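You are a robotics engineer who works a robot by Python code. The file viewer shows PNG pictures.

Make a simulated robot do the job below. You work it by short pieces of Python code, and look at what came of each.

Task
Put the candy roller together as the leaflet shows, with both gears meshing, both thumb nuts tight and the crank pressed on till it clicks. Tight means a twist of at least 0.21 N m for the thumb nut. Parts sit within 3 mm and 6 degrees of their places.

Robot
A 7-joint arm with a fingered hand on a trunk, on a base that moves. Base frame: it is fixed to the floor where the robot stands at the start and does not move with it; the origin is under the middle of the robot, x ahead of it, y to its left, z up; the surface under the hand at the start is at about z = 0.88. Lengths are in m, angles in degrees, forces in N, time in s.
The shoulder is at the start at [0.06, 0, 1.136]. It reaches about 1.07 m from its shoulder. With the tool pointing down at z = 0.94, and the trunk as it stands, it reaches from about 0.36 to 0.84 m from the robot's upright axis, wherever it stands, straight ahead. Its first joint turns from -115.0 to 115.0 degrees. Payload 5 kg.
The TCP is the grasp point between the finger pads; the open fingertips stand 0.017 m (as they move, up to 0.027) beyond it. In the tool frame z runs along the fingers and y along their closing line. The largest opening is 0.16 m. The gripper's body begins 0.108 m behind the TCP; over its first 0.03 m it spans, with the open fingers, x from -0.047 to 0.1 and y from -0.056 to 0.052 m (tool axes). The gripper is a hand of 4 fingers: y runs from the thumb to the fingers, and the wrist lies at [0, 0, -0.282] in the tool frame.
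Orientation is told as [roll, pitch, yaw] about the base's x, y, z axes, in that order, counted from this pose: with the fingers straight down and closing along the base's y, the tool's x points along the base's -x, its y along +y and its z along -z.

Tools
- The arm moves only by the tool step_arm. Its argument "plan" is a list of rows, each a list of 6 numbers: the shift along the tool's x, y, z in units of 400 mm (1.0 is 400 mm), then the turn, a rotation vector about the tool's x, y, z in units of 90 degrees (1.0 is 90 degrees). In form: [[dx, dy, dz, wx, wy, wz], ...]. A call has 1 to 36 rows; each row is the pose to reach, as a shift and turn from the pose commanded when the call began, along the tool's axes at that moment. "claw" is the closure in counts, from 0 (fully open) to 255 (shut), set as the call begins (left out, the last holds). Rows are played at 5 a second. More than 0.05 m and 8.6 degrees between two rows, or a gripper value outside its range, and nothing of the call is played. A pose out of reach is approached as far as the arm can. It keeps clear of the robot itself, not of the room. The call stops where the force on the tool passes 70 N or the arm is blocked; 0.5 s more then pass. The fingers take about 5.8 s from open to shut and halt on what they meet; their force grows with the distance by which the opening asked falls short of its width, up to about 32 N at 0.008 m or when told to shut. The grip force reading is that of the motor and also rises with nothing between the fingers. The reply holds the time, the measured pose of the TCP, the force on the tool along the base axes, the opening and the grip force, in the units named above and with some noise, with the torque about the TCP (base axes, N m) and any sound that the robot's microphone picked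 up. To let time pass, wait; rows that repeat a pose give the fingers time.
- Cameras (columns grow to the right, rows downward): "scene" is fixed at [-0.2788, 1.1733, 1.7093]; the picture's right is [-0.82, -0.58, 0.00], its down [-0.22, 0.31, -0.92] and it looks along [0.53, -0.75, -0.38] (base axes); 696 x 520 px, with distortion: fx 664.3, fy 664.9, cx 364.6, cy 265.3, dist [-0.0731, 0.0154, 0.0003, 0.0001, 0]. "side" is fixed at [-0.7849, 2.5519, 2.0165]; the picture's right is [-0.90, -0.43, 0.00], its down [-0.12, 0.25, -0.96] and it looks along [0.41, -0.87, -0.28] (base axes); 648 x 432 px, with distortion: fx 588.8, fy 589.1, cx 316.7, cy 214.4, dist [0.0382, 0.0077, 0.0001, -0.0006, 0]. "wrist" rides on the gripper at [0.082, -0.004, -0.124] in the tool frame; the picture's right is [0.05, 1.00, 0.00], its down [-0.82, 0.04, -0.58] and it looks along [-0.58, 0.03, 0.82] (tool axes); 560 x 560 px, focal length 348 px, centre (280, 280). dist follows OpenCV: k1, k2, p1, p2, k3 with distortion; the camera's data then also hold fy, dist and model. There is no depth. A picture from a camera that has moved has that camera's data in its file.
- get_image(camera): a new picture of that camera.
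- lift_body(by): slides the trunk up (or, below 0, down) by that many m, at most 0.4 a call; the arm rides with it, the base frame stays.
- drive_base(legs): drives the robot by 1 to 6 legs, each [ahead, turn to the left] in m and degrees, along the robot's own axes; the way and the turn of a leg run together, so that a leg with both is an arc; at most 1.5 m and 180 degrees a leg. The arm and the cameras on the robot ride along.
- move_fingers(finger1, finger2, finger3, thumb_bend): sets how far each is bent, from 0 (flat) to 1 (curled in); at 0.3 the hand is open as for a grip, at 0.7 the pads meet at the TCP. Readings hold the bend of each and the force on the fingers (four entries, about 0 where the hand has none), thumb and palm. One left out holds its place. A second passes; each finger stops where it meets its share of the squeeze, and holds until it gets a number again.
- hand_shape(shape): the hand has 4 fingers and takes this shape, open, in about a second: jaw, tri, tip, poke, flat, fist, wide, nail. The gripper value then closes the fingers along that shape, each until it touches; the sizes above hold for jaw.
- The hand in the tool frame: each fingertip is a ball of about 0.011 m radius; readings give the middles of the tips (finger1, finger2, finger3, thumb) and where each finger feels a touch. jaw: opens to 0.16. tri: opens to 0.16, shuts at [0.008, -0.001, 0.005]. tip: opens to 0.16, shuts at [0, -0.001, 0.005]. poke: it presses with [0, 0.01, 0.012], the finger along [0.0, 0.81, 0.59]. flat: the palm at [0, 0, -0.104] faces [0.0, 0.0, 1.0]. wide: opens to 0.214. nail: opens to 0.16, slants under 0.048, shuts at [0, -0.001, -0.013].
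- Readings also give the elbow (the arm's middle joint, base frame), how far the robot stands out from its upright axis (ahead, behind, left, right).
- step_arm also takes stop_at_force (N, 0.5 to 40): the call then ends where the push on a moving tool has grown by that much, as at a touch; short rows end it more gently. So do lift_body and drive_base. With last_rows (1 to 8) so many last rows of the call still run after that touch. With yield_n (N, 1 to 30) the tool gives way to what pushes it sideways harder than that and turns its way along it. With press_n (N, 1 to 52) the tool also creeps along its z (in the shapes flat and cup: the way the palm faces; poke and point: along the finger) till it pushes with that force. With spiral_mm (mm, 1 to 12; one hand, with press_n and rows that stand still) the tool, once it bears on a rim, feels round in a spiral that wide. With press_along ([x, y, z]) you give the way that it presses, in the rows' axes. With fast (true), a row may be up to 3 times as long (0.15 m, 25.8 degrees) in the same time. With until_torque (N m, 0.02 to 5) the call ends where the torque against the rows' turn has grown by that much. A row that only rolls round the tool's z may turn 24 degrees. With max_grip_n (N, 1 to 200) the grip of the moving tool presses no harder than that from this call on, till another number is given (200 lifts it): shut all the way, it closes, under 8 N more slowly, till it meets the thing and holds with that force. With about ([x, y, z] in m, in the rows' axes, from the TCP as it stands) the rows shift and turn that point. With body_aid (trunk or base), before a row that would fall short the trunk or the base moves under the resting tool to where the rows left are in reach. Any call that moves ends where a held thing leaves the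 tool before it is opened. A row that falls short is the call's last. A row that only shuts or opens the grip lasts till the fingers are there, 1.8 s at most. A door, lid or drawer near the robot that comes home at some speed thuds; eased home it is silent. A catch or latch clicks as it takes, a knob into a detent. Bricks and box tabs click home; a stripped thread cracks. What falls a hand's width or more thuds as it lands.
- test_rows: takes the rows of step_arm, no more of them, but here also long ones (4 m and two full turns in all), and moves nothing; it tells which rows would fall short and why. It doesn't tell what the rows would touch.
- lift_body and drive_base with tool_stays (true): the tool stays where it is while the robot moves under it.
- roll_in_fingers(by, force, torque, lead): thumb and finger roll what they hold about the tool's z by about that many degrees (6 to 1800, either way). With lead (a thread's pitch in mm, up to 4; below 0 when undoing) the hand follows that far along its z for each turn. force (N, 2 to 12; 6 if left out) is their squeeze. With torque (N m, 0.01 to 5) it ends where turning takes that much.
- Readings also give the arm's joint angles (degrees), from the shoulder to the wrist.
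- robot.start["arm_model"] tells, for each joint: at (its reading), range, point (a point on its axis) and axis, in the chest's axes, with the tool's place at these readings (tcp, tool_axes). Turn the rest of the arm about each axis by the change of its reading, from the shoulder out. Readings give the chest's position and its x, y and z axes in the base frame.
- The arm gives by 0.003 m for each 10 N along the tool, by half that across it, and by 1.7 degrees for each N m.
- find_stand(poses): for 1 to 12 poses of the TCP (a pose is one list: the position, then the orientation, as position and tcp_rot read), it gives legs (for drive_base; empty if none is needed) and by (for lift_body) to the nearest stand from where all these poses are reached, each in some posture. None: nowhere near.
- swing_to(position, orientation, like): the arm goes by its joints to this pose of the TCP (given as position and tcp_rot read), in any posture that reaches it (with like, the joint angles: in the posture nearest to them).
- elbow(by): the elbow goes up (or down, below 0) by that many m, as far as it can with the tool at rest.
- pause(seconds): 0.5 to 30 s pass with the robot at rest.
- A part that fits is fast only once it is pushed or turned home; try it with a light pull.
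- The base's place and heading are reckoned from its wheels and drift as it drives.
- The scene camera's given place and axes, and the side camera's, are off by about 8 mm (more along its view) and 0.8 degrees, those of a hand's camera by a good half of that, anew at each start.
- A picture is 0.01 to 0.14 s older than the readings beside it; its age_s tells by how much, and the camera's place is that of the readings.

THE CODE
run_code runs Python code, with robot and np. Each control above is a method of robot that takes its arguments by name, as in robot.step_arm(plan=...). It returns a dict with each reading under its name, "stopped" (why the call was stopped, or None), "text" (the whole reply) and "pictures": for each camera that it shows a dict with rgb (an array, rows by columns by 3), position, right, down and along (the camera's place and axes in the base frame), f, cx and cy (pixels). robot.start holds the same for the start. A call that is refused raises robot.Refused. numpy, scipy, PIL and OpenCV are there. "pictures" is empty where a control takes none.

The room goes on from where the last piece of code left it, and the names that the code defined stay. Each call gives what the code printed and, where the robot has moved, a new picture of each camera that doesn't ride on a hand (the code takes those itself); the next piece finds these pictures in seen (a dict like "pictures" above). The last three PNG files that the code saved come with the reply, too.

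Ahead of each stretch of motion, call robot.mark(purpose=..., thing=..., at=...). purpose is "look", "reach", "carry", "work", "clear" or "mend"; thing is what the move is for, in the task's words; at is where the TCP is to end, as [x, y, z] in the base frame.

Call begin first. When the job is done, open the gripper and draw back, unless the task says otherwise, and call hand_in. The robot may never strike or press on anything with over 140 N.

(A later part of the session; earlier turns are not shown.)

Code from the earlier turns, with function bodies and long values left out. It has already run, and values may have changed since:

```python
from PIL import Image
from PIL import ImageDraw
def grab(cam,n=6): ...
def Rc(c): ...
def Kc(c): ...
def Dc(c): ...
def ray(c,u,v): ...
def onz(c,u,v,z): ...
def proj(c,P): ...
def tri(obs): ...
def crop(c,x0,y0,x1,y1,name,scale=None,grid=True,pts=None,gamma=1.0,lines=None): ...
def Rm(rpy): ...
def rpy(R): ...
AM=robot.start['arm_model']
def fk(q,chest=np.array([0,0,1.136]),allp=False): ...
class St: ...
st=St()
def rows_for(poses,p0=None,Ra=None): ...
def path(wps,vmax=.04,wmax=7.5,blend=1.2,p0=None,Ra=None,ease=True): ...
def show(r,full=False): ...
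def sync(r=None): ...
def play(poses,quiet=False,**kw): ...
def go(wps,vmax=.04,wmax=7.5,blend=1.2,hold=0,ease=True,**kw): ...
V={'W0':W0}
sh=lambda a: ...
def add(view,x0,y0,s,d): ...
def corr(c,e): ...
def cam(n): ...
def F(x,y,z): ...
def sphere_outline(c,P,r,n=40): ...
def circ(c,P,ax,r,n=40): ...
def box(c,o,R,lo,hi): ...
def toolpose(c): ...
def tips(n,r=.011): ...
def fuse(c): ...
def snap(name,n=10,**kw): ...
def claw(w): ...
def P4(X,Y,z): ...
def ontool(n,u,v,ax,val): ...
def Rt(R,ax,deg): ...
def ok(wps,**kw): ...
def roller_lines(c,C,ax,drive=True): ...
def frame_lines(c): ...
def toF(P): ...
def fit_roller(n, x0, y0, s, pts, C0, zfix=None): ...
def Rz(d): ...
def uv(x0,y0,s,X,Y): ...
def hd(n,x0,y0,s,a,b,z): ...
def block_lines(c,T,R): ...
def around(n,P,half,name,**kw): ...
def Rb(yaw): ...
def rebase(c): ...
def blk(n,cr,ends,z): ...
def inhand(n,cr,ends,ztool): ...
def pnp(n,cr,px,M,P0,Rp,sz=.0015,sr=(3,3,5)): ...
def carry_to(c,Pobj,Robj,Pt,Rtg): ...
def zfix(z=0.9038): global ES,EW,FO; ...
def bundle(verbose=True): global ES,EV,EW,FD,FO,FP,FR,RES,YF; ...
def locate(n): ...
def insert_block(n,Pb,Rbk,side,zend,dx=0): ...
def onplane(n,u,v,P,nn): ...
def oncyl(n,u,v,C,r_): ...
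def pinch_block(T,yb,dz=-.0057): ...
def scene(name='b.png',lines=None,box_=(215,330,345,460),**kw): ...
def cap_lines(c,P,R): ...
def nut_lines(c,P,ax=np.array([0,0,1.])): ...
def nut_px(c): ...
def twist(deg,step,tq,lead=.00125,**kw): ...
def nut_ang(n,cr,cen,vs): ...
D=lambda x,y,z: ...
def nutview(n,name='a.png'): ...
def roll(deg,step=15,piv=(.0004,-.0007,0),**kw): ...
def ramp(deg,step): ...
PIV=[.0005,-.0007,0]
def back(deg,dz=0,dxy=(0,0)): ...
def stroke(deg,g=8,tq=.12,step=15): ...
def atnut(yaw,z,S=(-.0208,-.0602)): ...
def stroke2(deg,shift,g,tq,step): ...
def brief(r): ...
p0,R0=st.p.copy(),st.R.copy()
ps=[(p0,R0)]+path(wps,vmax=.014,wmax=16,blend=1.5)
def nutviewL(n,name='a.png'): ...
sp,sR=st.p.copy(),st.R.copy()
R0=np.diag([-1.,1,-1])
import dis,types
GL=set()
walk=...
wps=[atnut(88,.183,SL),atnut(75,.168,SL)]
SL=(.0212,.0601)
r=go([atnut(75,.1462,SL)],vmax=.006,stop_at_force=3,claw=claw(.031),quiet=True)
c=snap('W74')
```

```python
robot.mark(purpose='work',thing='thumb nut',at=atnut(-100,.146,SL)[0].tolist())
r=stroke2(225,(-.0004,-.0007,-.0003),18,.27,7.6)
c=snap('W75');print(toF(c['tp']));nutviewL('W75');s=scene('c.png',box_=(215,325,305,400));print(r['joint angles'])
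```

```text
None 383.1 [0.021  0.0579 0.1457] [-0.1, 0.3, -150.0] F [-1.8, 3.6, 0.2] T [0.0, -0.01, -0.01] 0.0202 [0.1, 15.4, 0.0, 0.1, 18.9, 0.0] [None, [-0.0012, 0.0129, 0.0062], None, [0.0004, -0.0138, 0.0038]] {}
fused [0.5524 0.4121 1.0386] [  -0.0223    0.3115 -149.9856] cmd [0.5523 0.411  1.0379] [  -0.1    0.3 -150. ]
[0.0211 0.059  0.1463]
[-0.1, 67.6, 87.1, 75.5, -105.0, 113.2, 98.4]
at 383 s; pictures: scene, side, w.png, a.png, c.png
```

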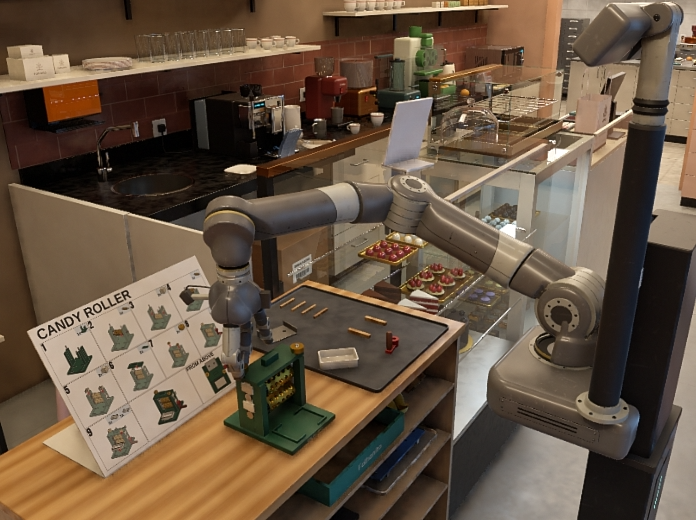

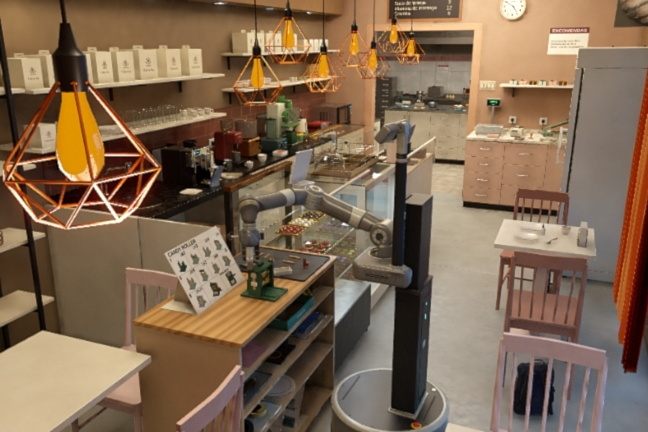

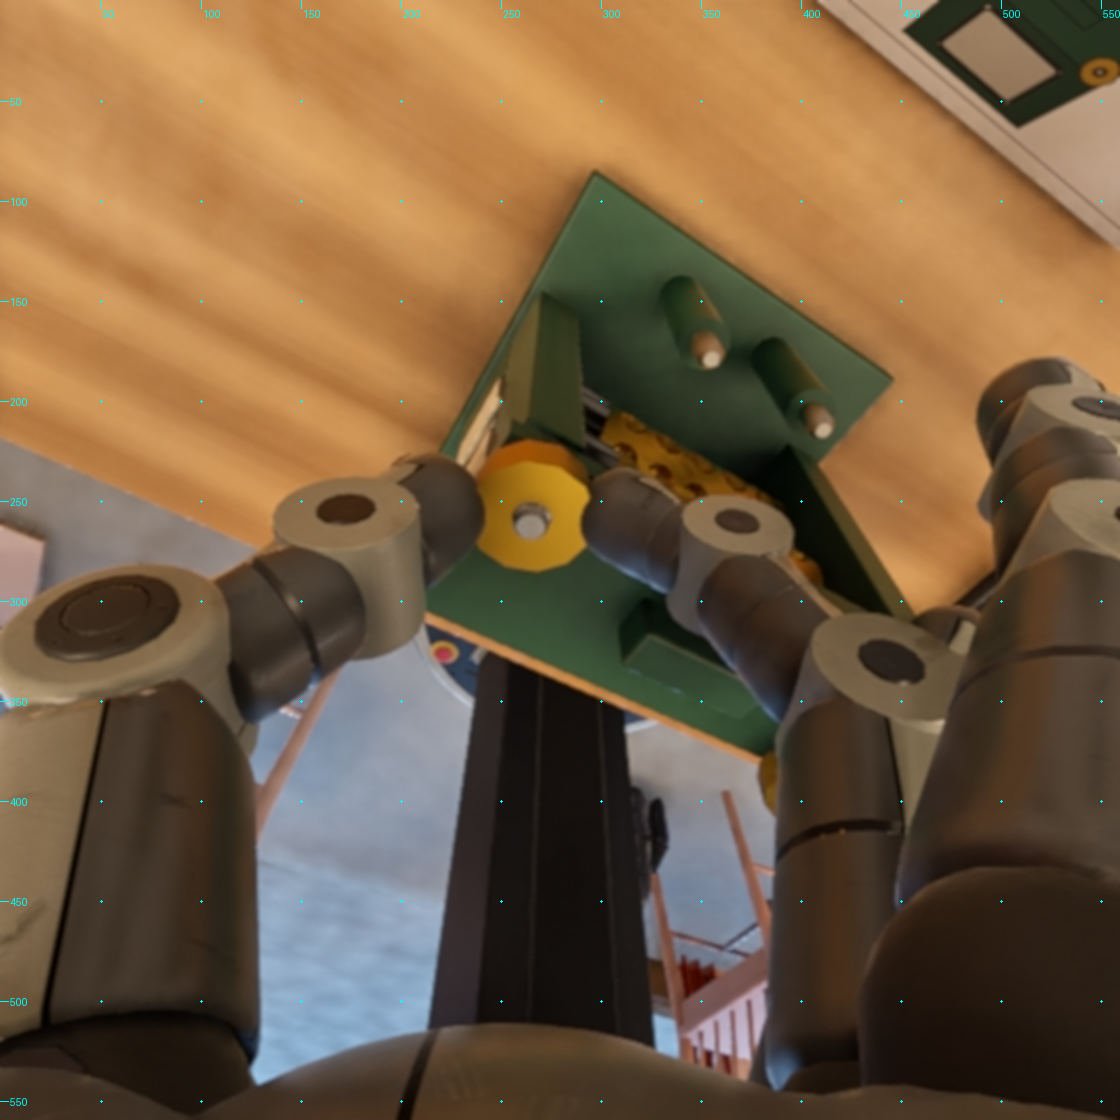

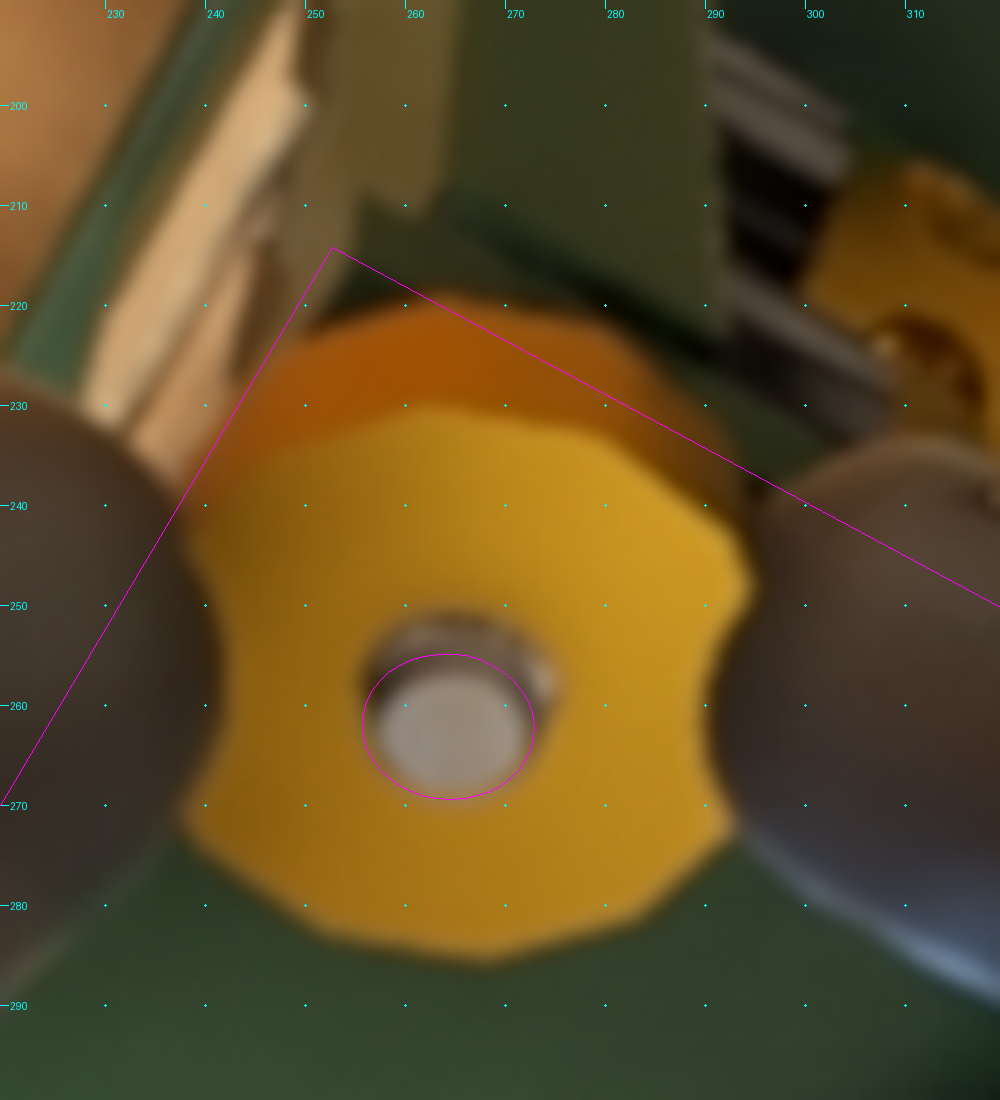

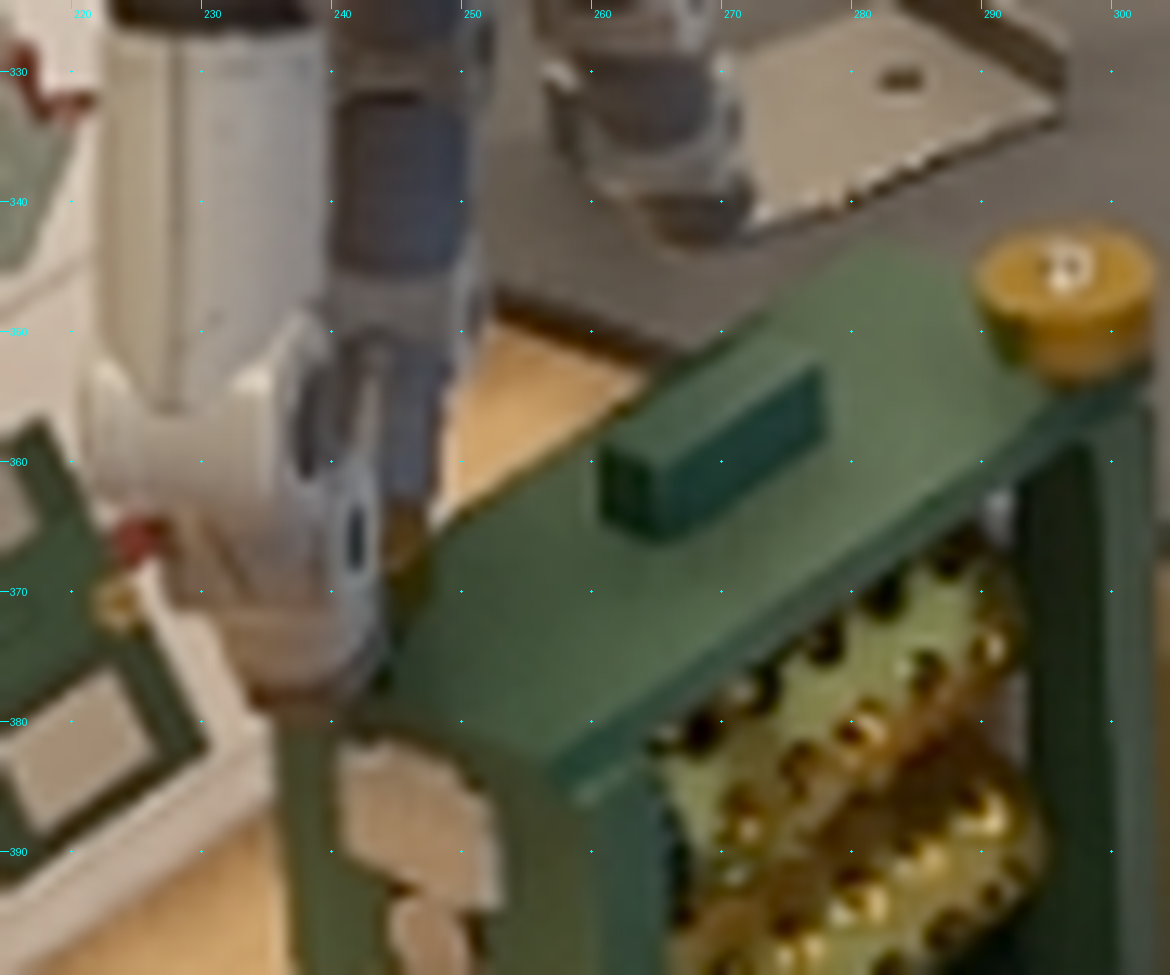

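```python
r=back(190,0,(-.0004,.0007))
if not r['stopped'] and max(r['finger forces'])<1: r=stroke2(190,(0,-.0002,0),20,.27,6.2)
c=snap('W76');print(toF(c['tp']));nutviewL('W76');s=scene('c.png',box_=(215,325,305,400));print(r['joint angles'])
```

```text
None 386.9 [0.0198 0.0599 0.1453] [0.3, -0.1, 40.1] F [0.4, 0.8, -0.8] T [0.0, 0.02, 0.0] 0.0319 [0.0, 0.0, 0.0, 0.1, 0.0, 0.1] None {}
None 395.4 [0.02   0.0588 0.1467] [-0.3, -0.1, -149.9] F [-0.3, -1.3, -2.5] T [-0.04, -0.02, 0.02] 0.0205 [0.0, 18.4, 0.0, 0.0, 17.8, 0.0] [None, [0.0008, 0.0126, 0.0057], None, [-0.0011, -0.0138, 0.0051]] {}
fused [0.5514 0.4126 1.0381] [  -0.2081   -0.0117 -149.889 ] cmd [0.5513 0.4118 1.0389] [  -0.3   -0.1 -149.9]
[0.0202 0.0596 0.1458]
[-0.3, 68.0, 87.5, 75.2, -105.5, 113.9, 98.0]
at 395 s; pictures: scene, side, w.png, a.png, c.png
```

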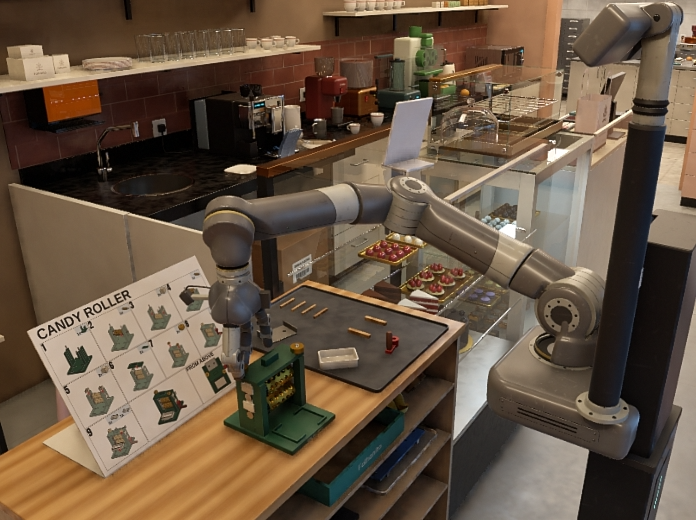

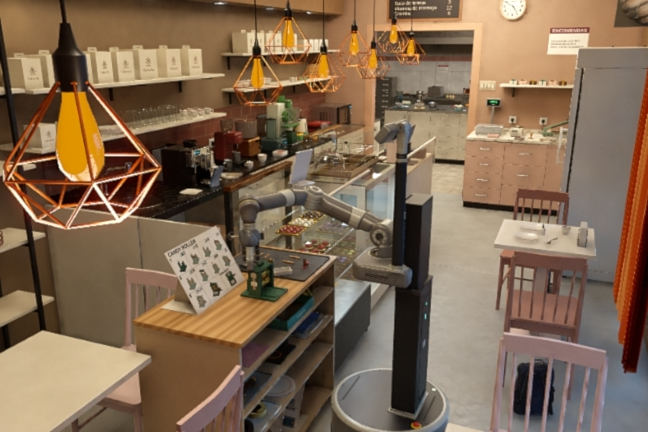

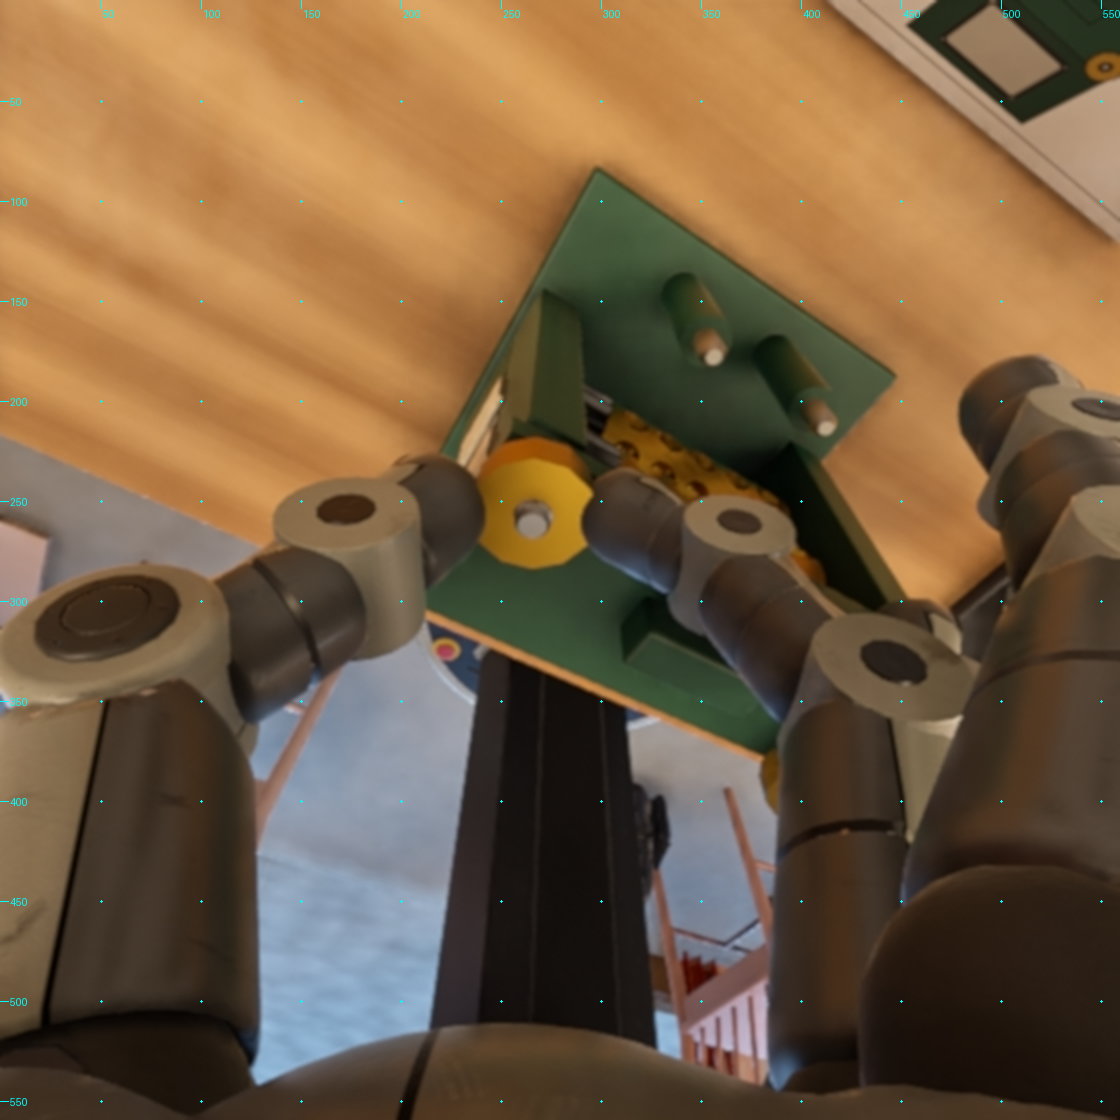

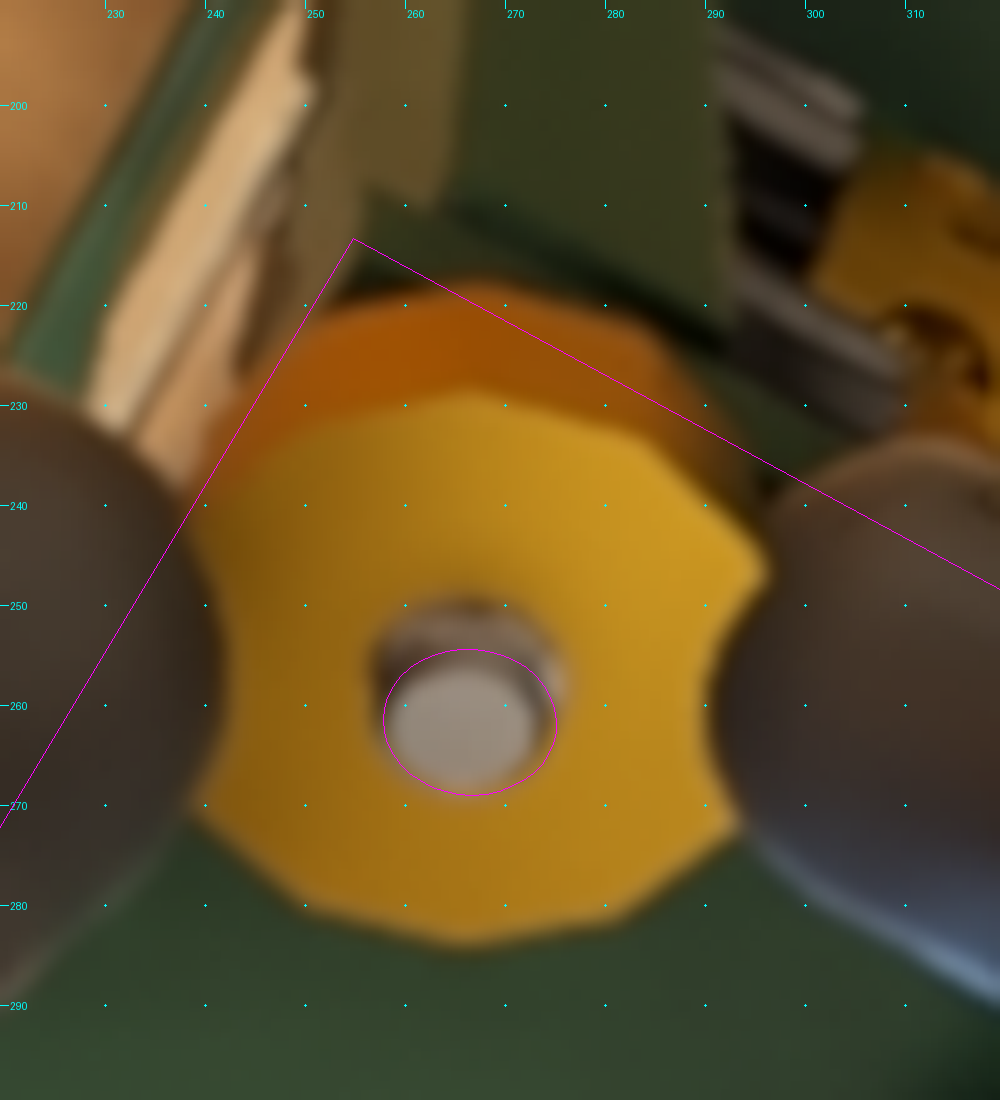

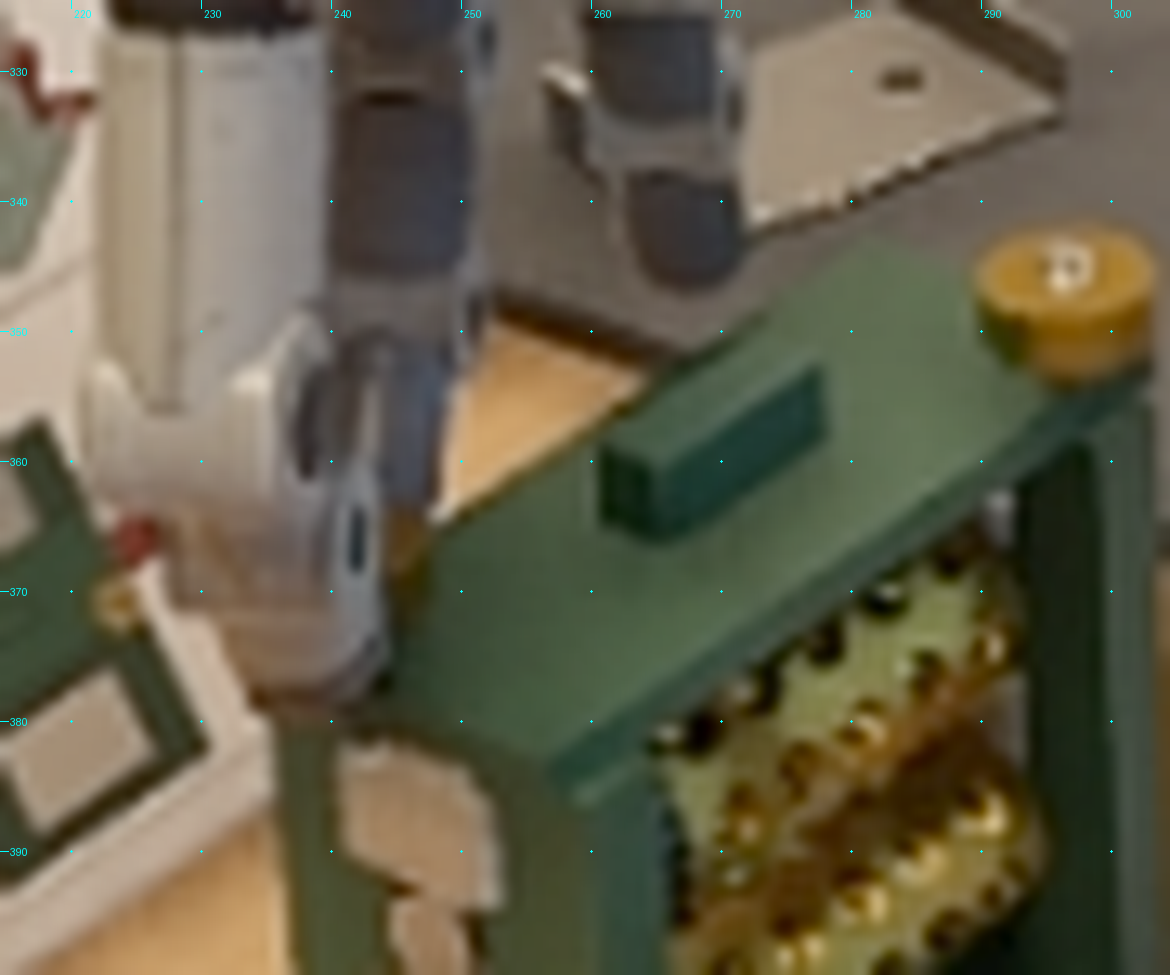

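```python
r=back(130)
if not r['stopped'] and max(r['finger forces'])<1: r=stroke2(130,(0,0,0),21,.27,5)
c=snap('W77');print(toF(c['tp']));nutviewL('W77');s=scene('c.png',box_=(205,325,305,400));print(r['joint angles'])
```

```text
None 399.0 [0.0208 0.0598 0.1449] [0.1, 0.1, -19.7] F [0.5, -1.0, 0.2] T [0.0, 0.04, 0.02] 0.0316 [0.0, 0.0, 0.1, 0.0, 0.0, 0.0] None {}
stopped in row 22: the torque grew by the amount asked; the commanded pose is now the measured one 405.3 [0.0219 0.059  0.1465] [-0.3, 0.3, -106.4] F [-0.9, 0.3, 1.2] T [-0.03, 0.0, 0.15] 0.0217 [0.1, 19.7, 0.0, 0.0, 20.8, 0.0] [None, [-0.0014, 0.0119, 0.0054], None, [0.0009, -0.014, 0.0057]] {}
fused [0.5525 0.4123 1.0388] [  -0.3616    0.2566 -106.3935] cmd [0.5531 0.4121 1.0387] [  -0.3    0.3 -106.4]
[0.0213 0.0593 0.1466]
[-0.4, 66.2, 85.0, 74.9, -101.6, 111.4, 54.8]
at 405 s; pictures: scene, side, w.png, a.png, c.png
```

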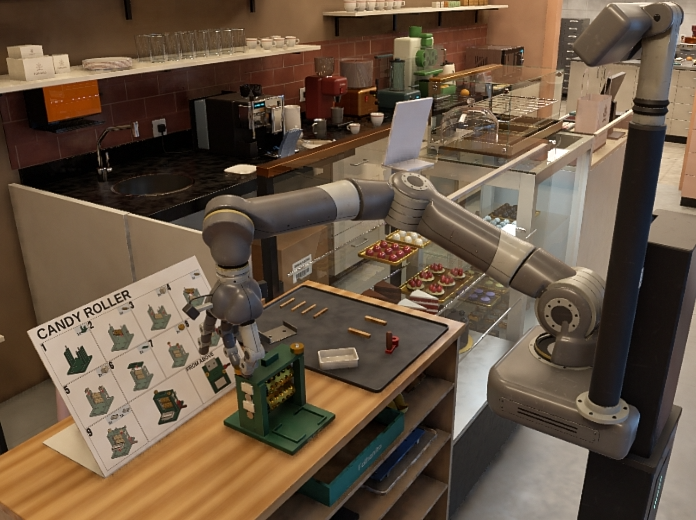

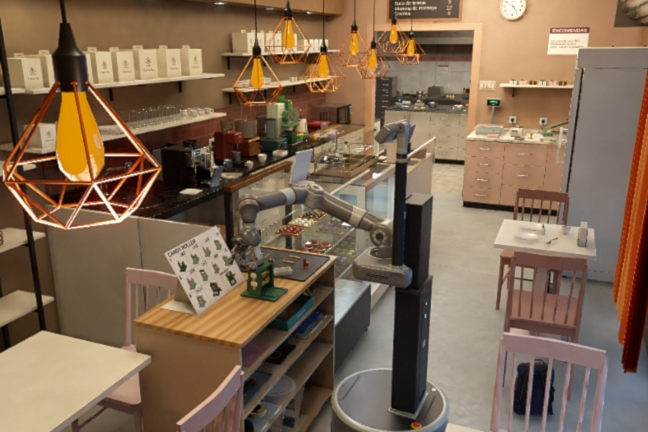

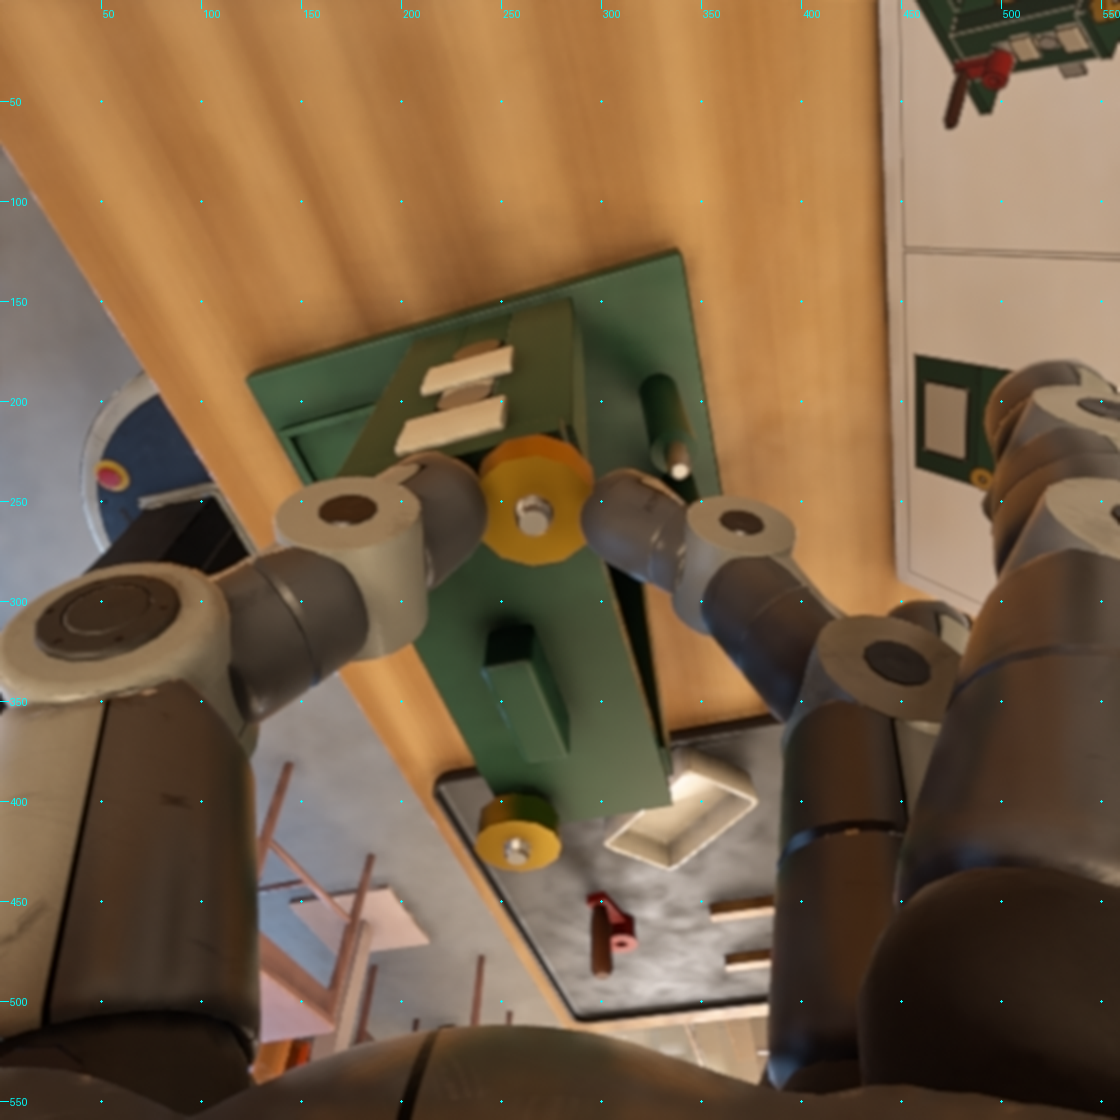

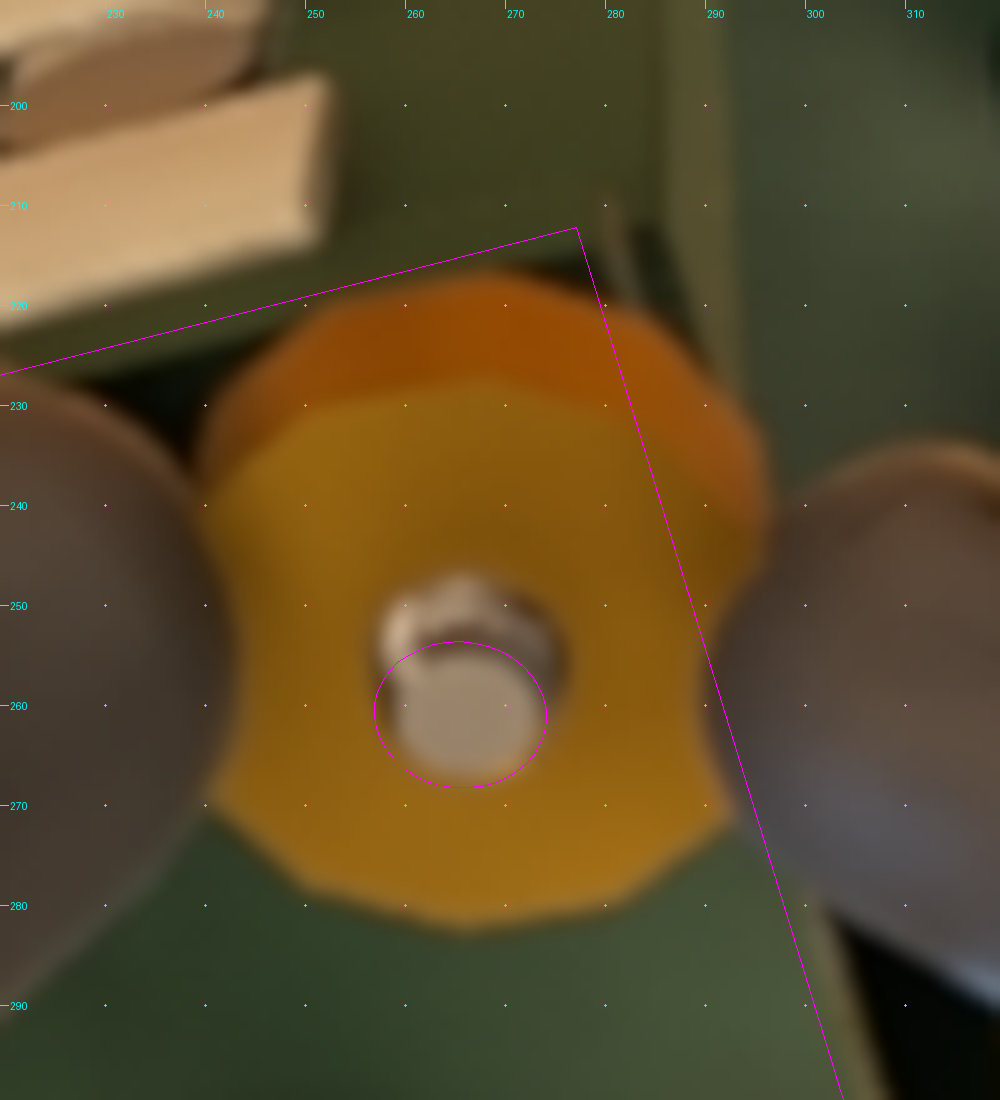

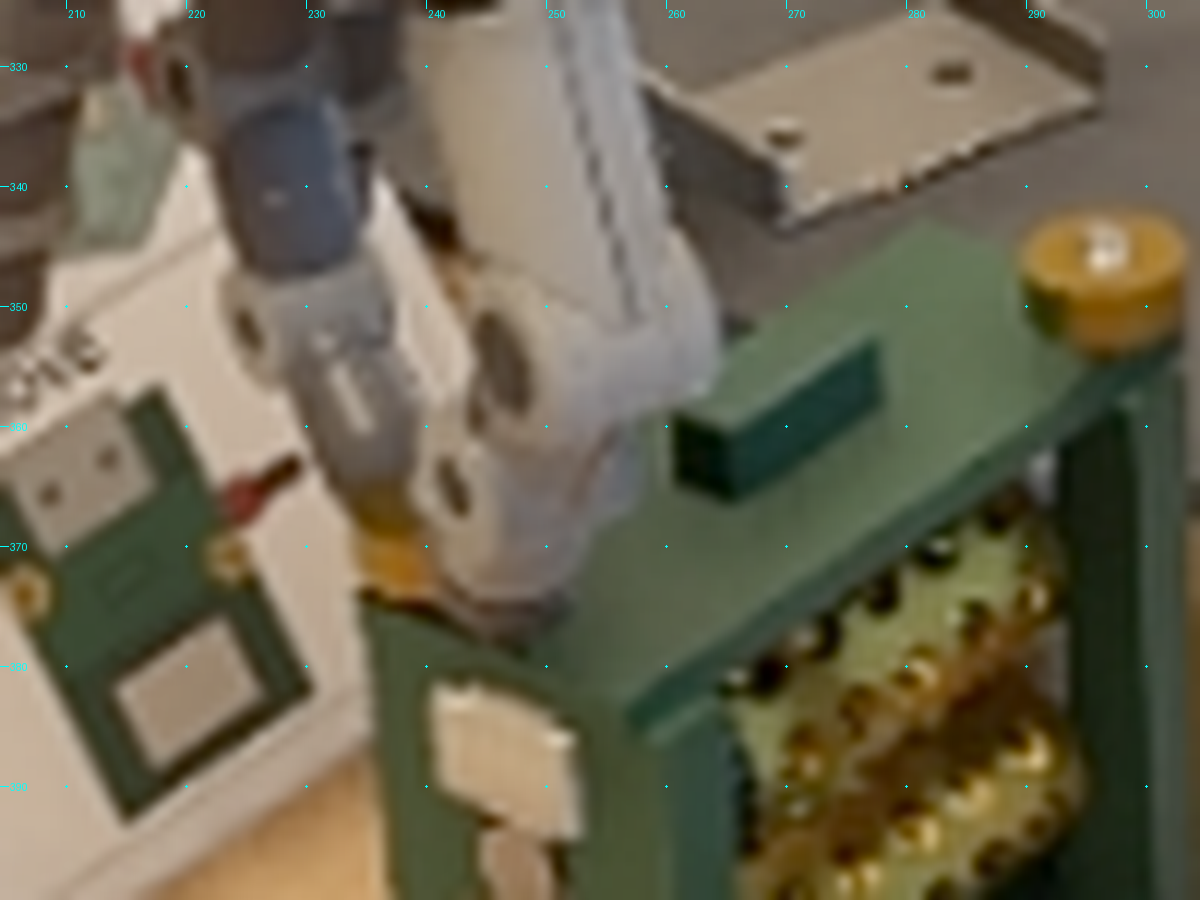

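```python
r=robot.step_arm(plan=[[0,0,0,0,0,a/90] for a in(1.5,3,4.5,6,7.5)],about=PIV);sync(r);brief(r)
c=snap('W78');print(toF(c['tp']));nutviewL('W78')
crop(c,440,0,560,80,'b.png',scale=10,gamma=.8)
```

```text
None 406.6 [0.0219 0.0594 0.1467] [-0.6, 0.3, -113.3] F [0.5, -0.8, -0.2] T [0.01, 0.03, 0.34] 0.0215 [0.0, 22.2, 0.0, 0.1, 22.0, 0.0] [None, [-0.0012, 0.0125, 0.006], None, [0.0022, -0.0136, 0.0059]] {}
fused [0.5528 0.4125 1.0394] [  -0.5958    0.3159 -113.3558] cmd [0.5531 0.4125 1.0389] [  -0.6    0.3 -113.3]
[0.0216 0.0594 0.1471]
at 407 s; pictures: scene, side, w.png, a.png, b.png
```

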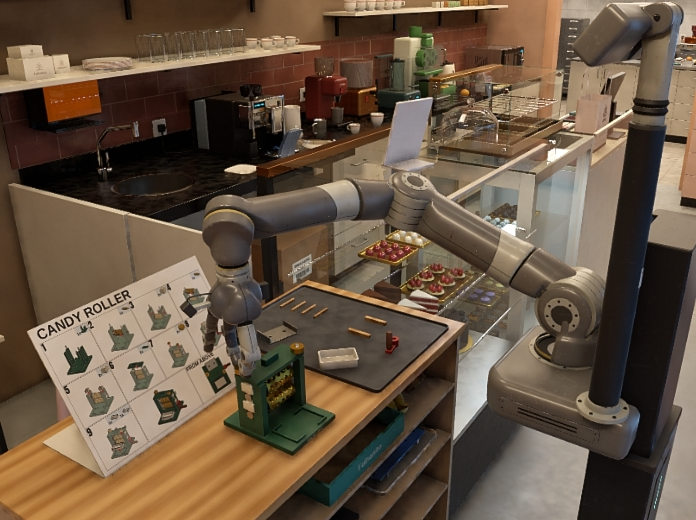

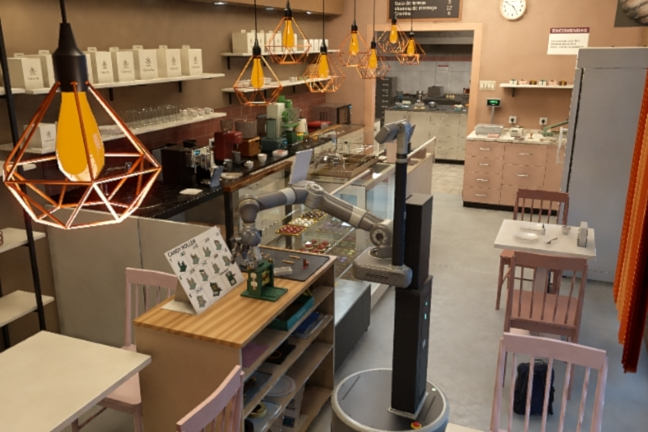

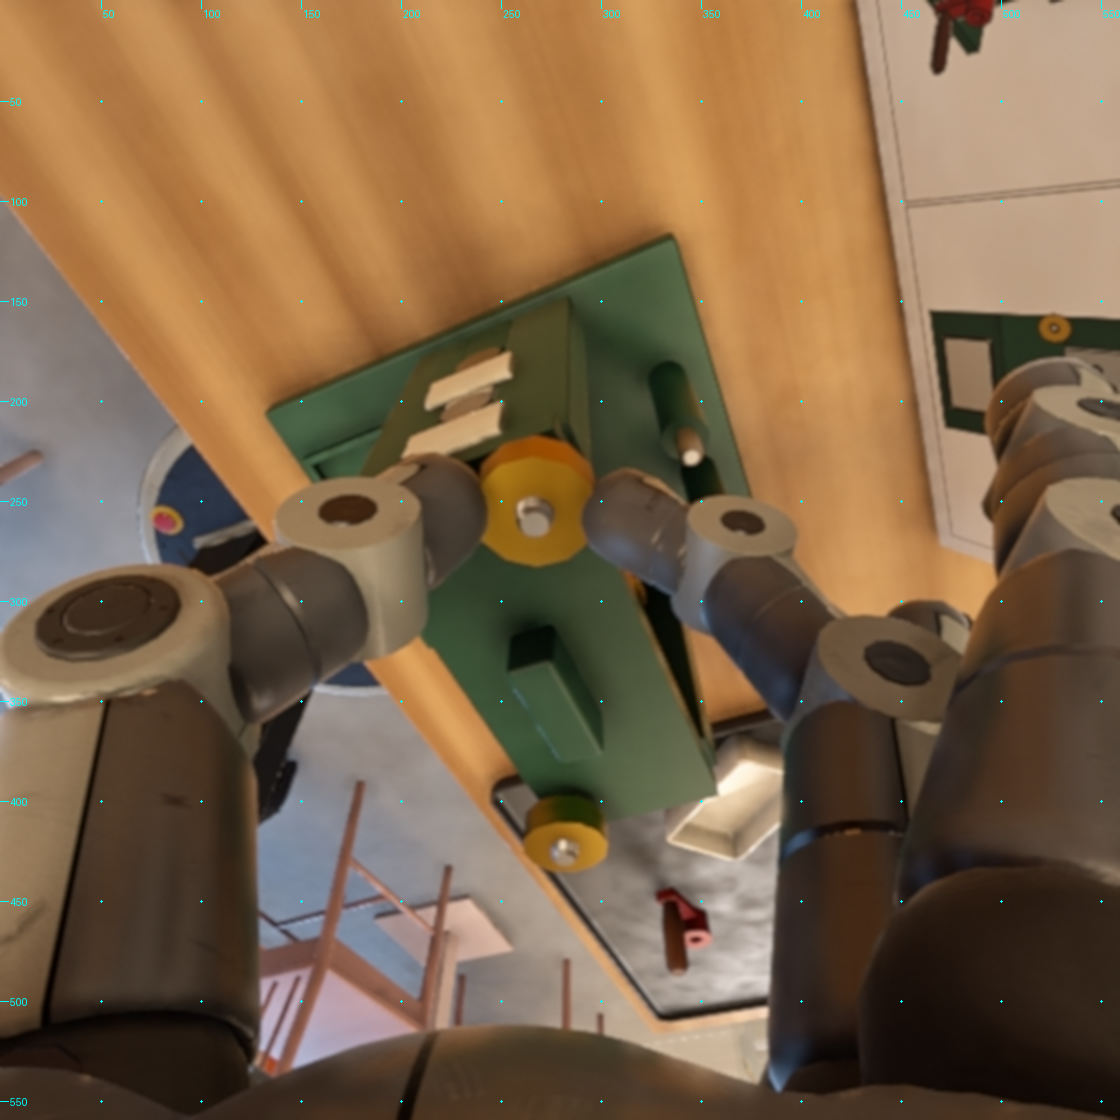

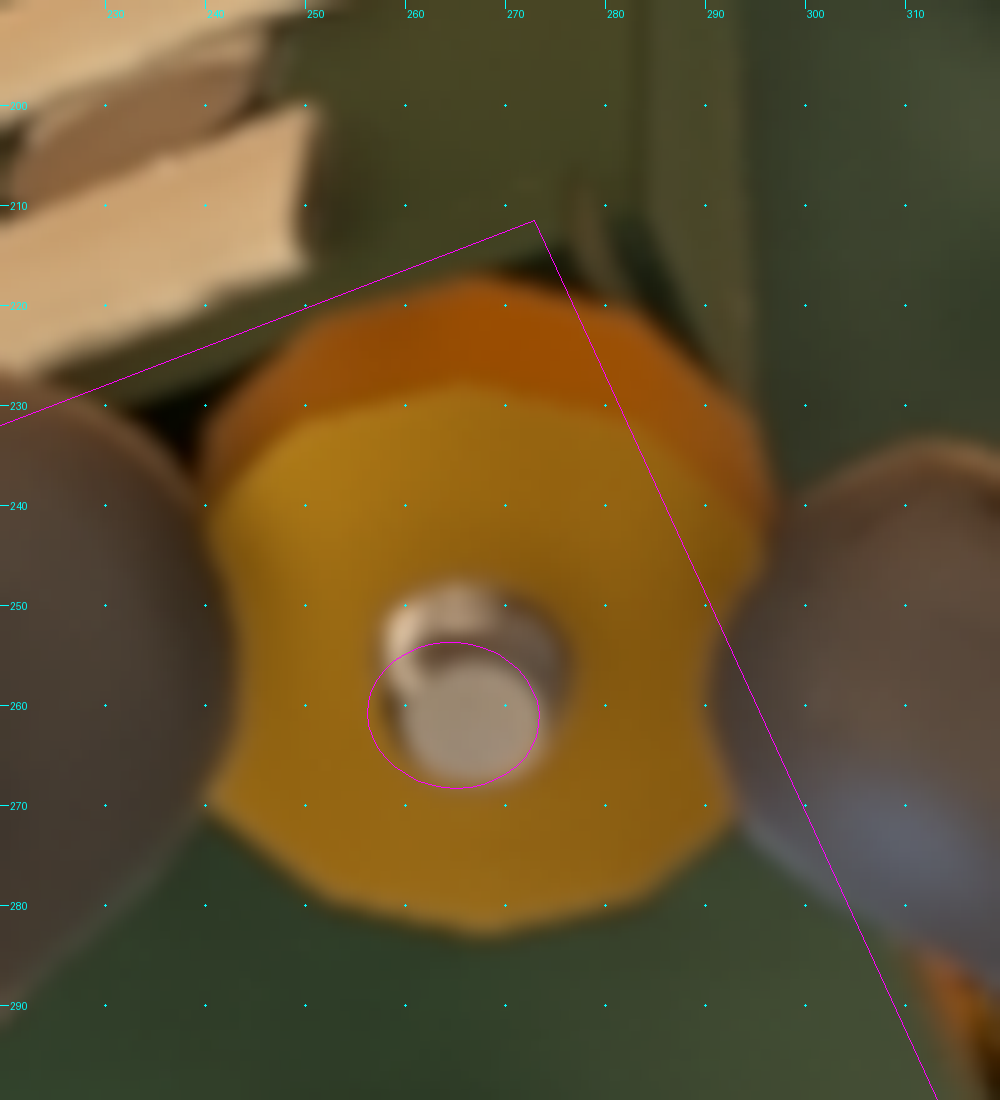

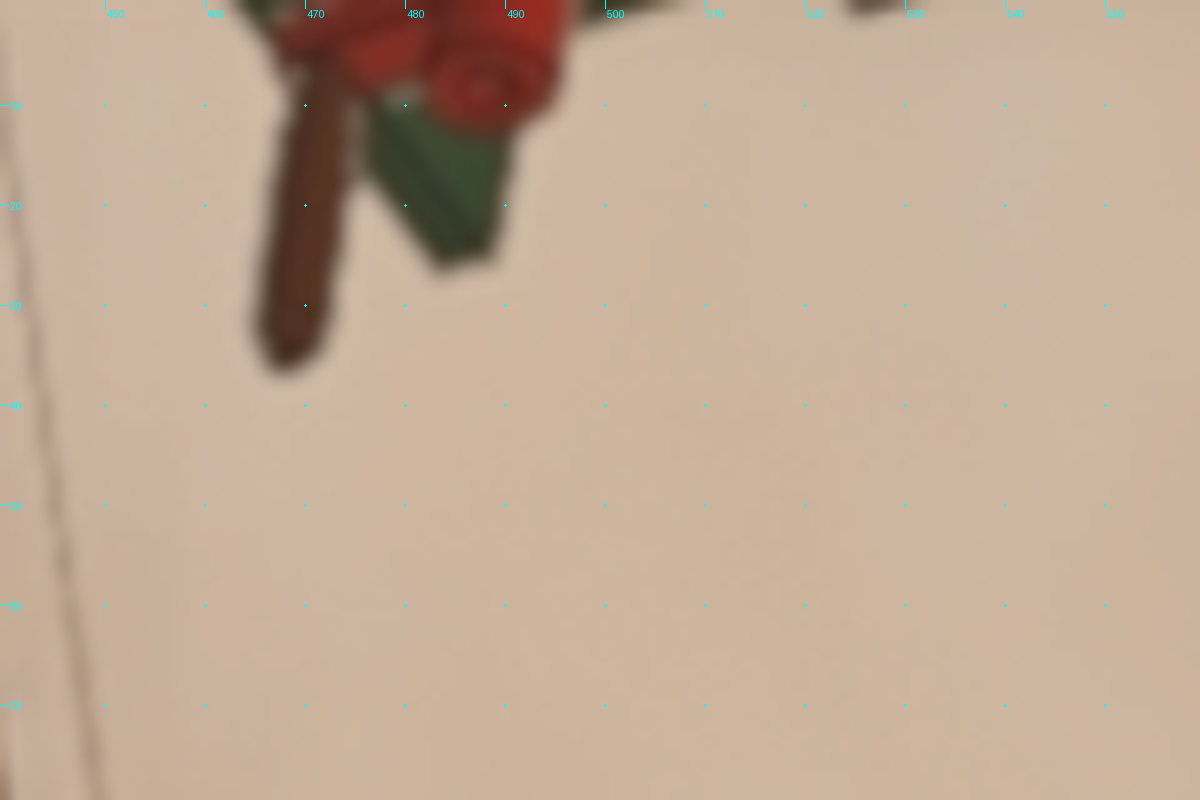

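```python
print(AM)
ims=[]
for n in['W0','W3','W19','W20','W28','W31','W35','W65','W77']:
    k=cam(n);u,v=proj(k,(FP['crank']+FP['handle'])/2-[0,0,.01])[0];h=int(348*.045/np.linalg.norm(k['position']-FP['crank']))+4
    print(n,k['position'],round(u),round(v))
    x0,y0=int(np.clip(u-h,0,560-2*h)),int(np.clip(v-h,0,560-2*h))
    a=Image.fromarray((255*(V[n]['rgb'][y0:y0+2*h,x0:x0+2*h]/255)**.75).astype(np.uint8)).resize((400,400),Image.LANCZOS);ImageDraw.Draw(a).text((5,5),f'{n} {x0} {y0} {400/2/h:.2f}',fill=(0,255,255));ims.append(np.array(a))
Image.fromarray(np.vstack([np.hstack(ims[i:i+3]) for i in(0,3,6)])).save('a.png')
```

```text
{'at': [4.22, -5.72, 7.68, 102.19, -30.26, 100.5, -117.68], 'range': [[-112.0, 112.0], [-18.0, 155.0], [-147.0, 147.0], [2.0, 147.0], [-164.0, 164.0], [-164.0, 164.0], [-172.0, 172.0]], 'point': [[0.06, -0.0001, -0.0999], [0.06, -0.0001, 0.0001], [0.0484, 0.0008, 0.1156], [0.0608, 0.0051, 0.3889], [0.19, 0.0132, 0.4139], [0.4552, 0.0286, 0.3836], [0.4552, 0.0286, 0.3136]], 'axis': [[0.0, 0.0001, -1.0], [0.0735, 0.9973, 0.0001], [-0.0993, 0.0073, 0.995], [-0.0597, 0.9981, -0.0132], [0.9918, 0.0578, -0.1135], [0.4023, 0.7668, -0.5002], [0.0, -0.0001, -1.0]], 'slides': [False, False, False, False, False, False, False], 'tcp': [0.4552, 0.0286, 0.1018], 'tool_axes': [[-1.0, 0.0, 0.0], [0.0, 1.0, -0.0001], [0.0, -0.0001, -1.0]]}
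W0 [0.3744 0.0308 1.3624] 230 144
W3 [0.6384 0.4318 1.2498] 158 385
W19 [0.6659 0.1985 1.0729] 178 441
W20 [0.6637 0.1984 1.0293] 168 499
W28 [ 0.5304 -0.1701  1.0711] 329 318
W31 [0.7864 0.0062 1.0714] 227 450
W35 [0.5938 0.0021 1.0771] 20 86
W65 [0.4862 0.3668 1.163 ] 130 397
W77 [0.5775 0.4892 1.1632] 306 472
at 407 s; pictures: a.png
```

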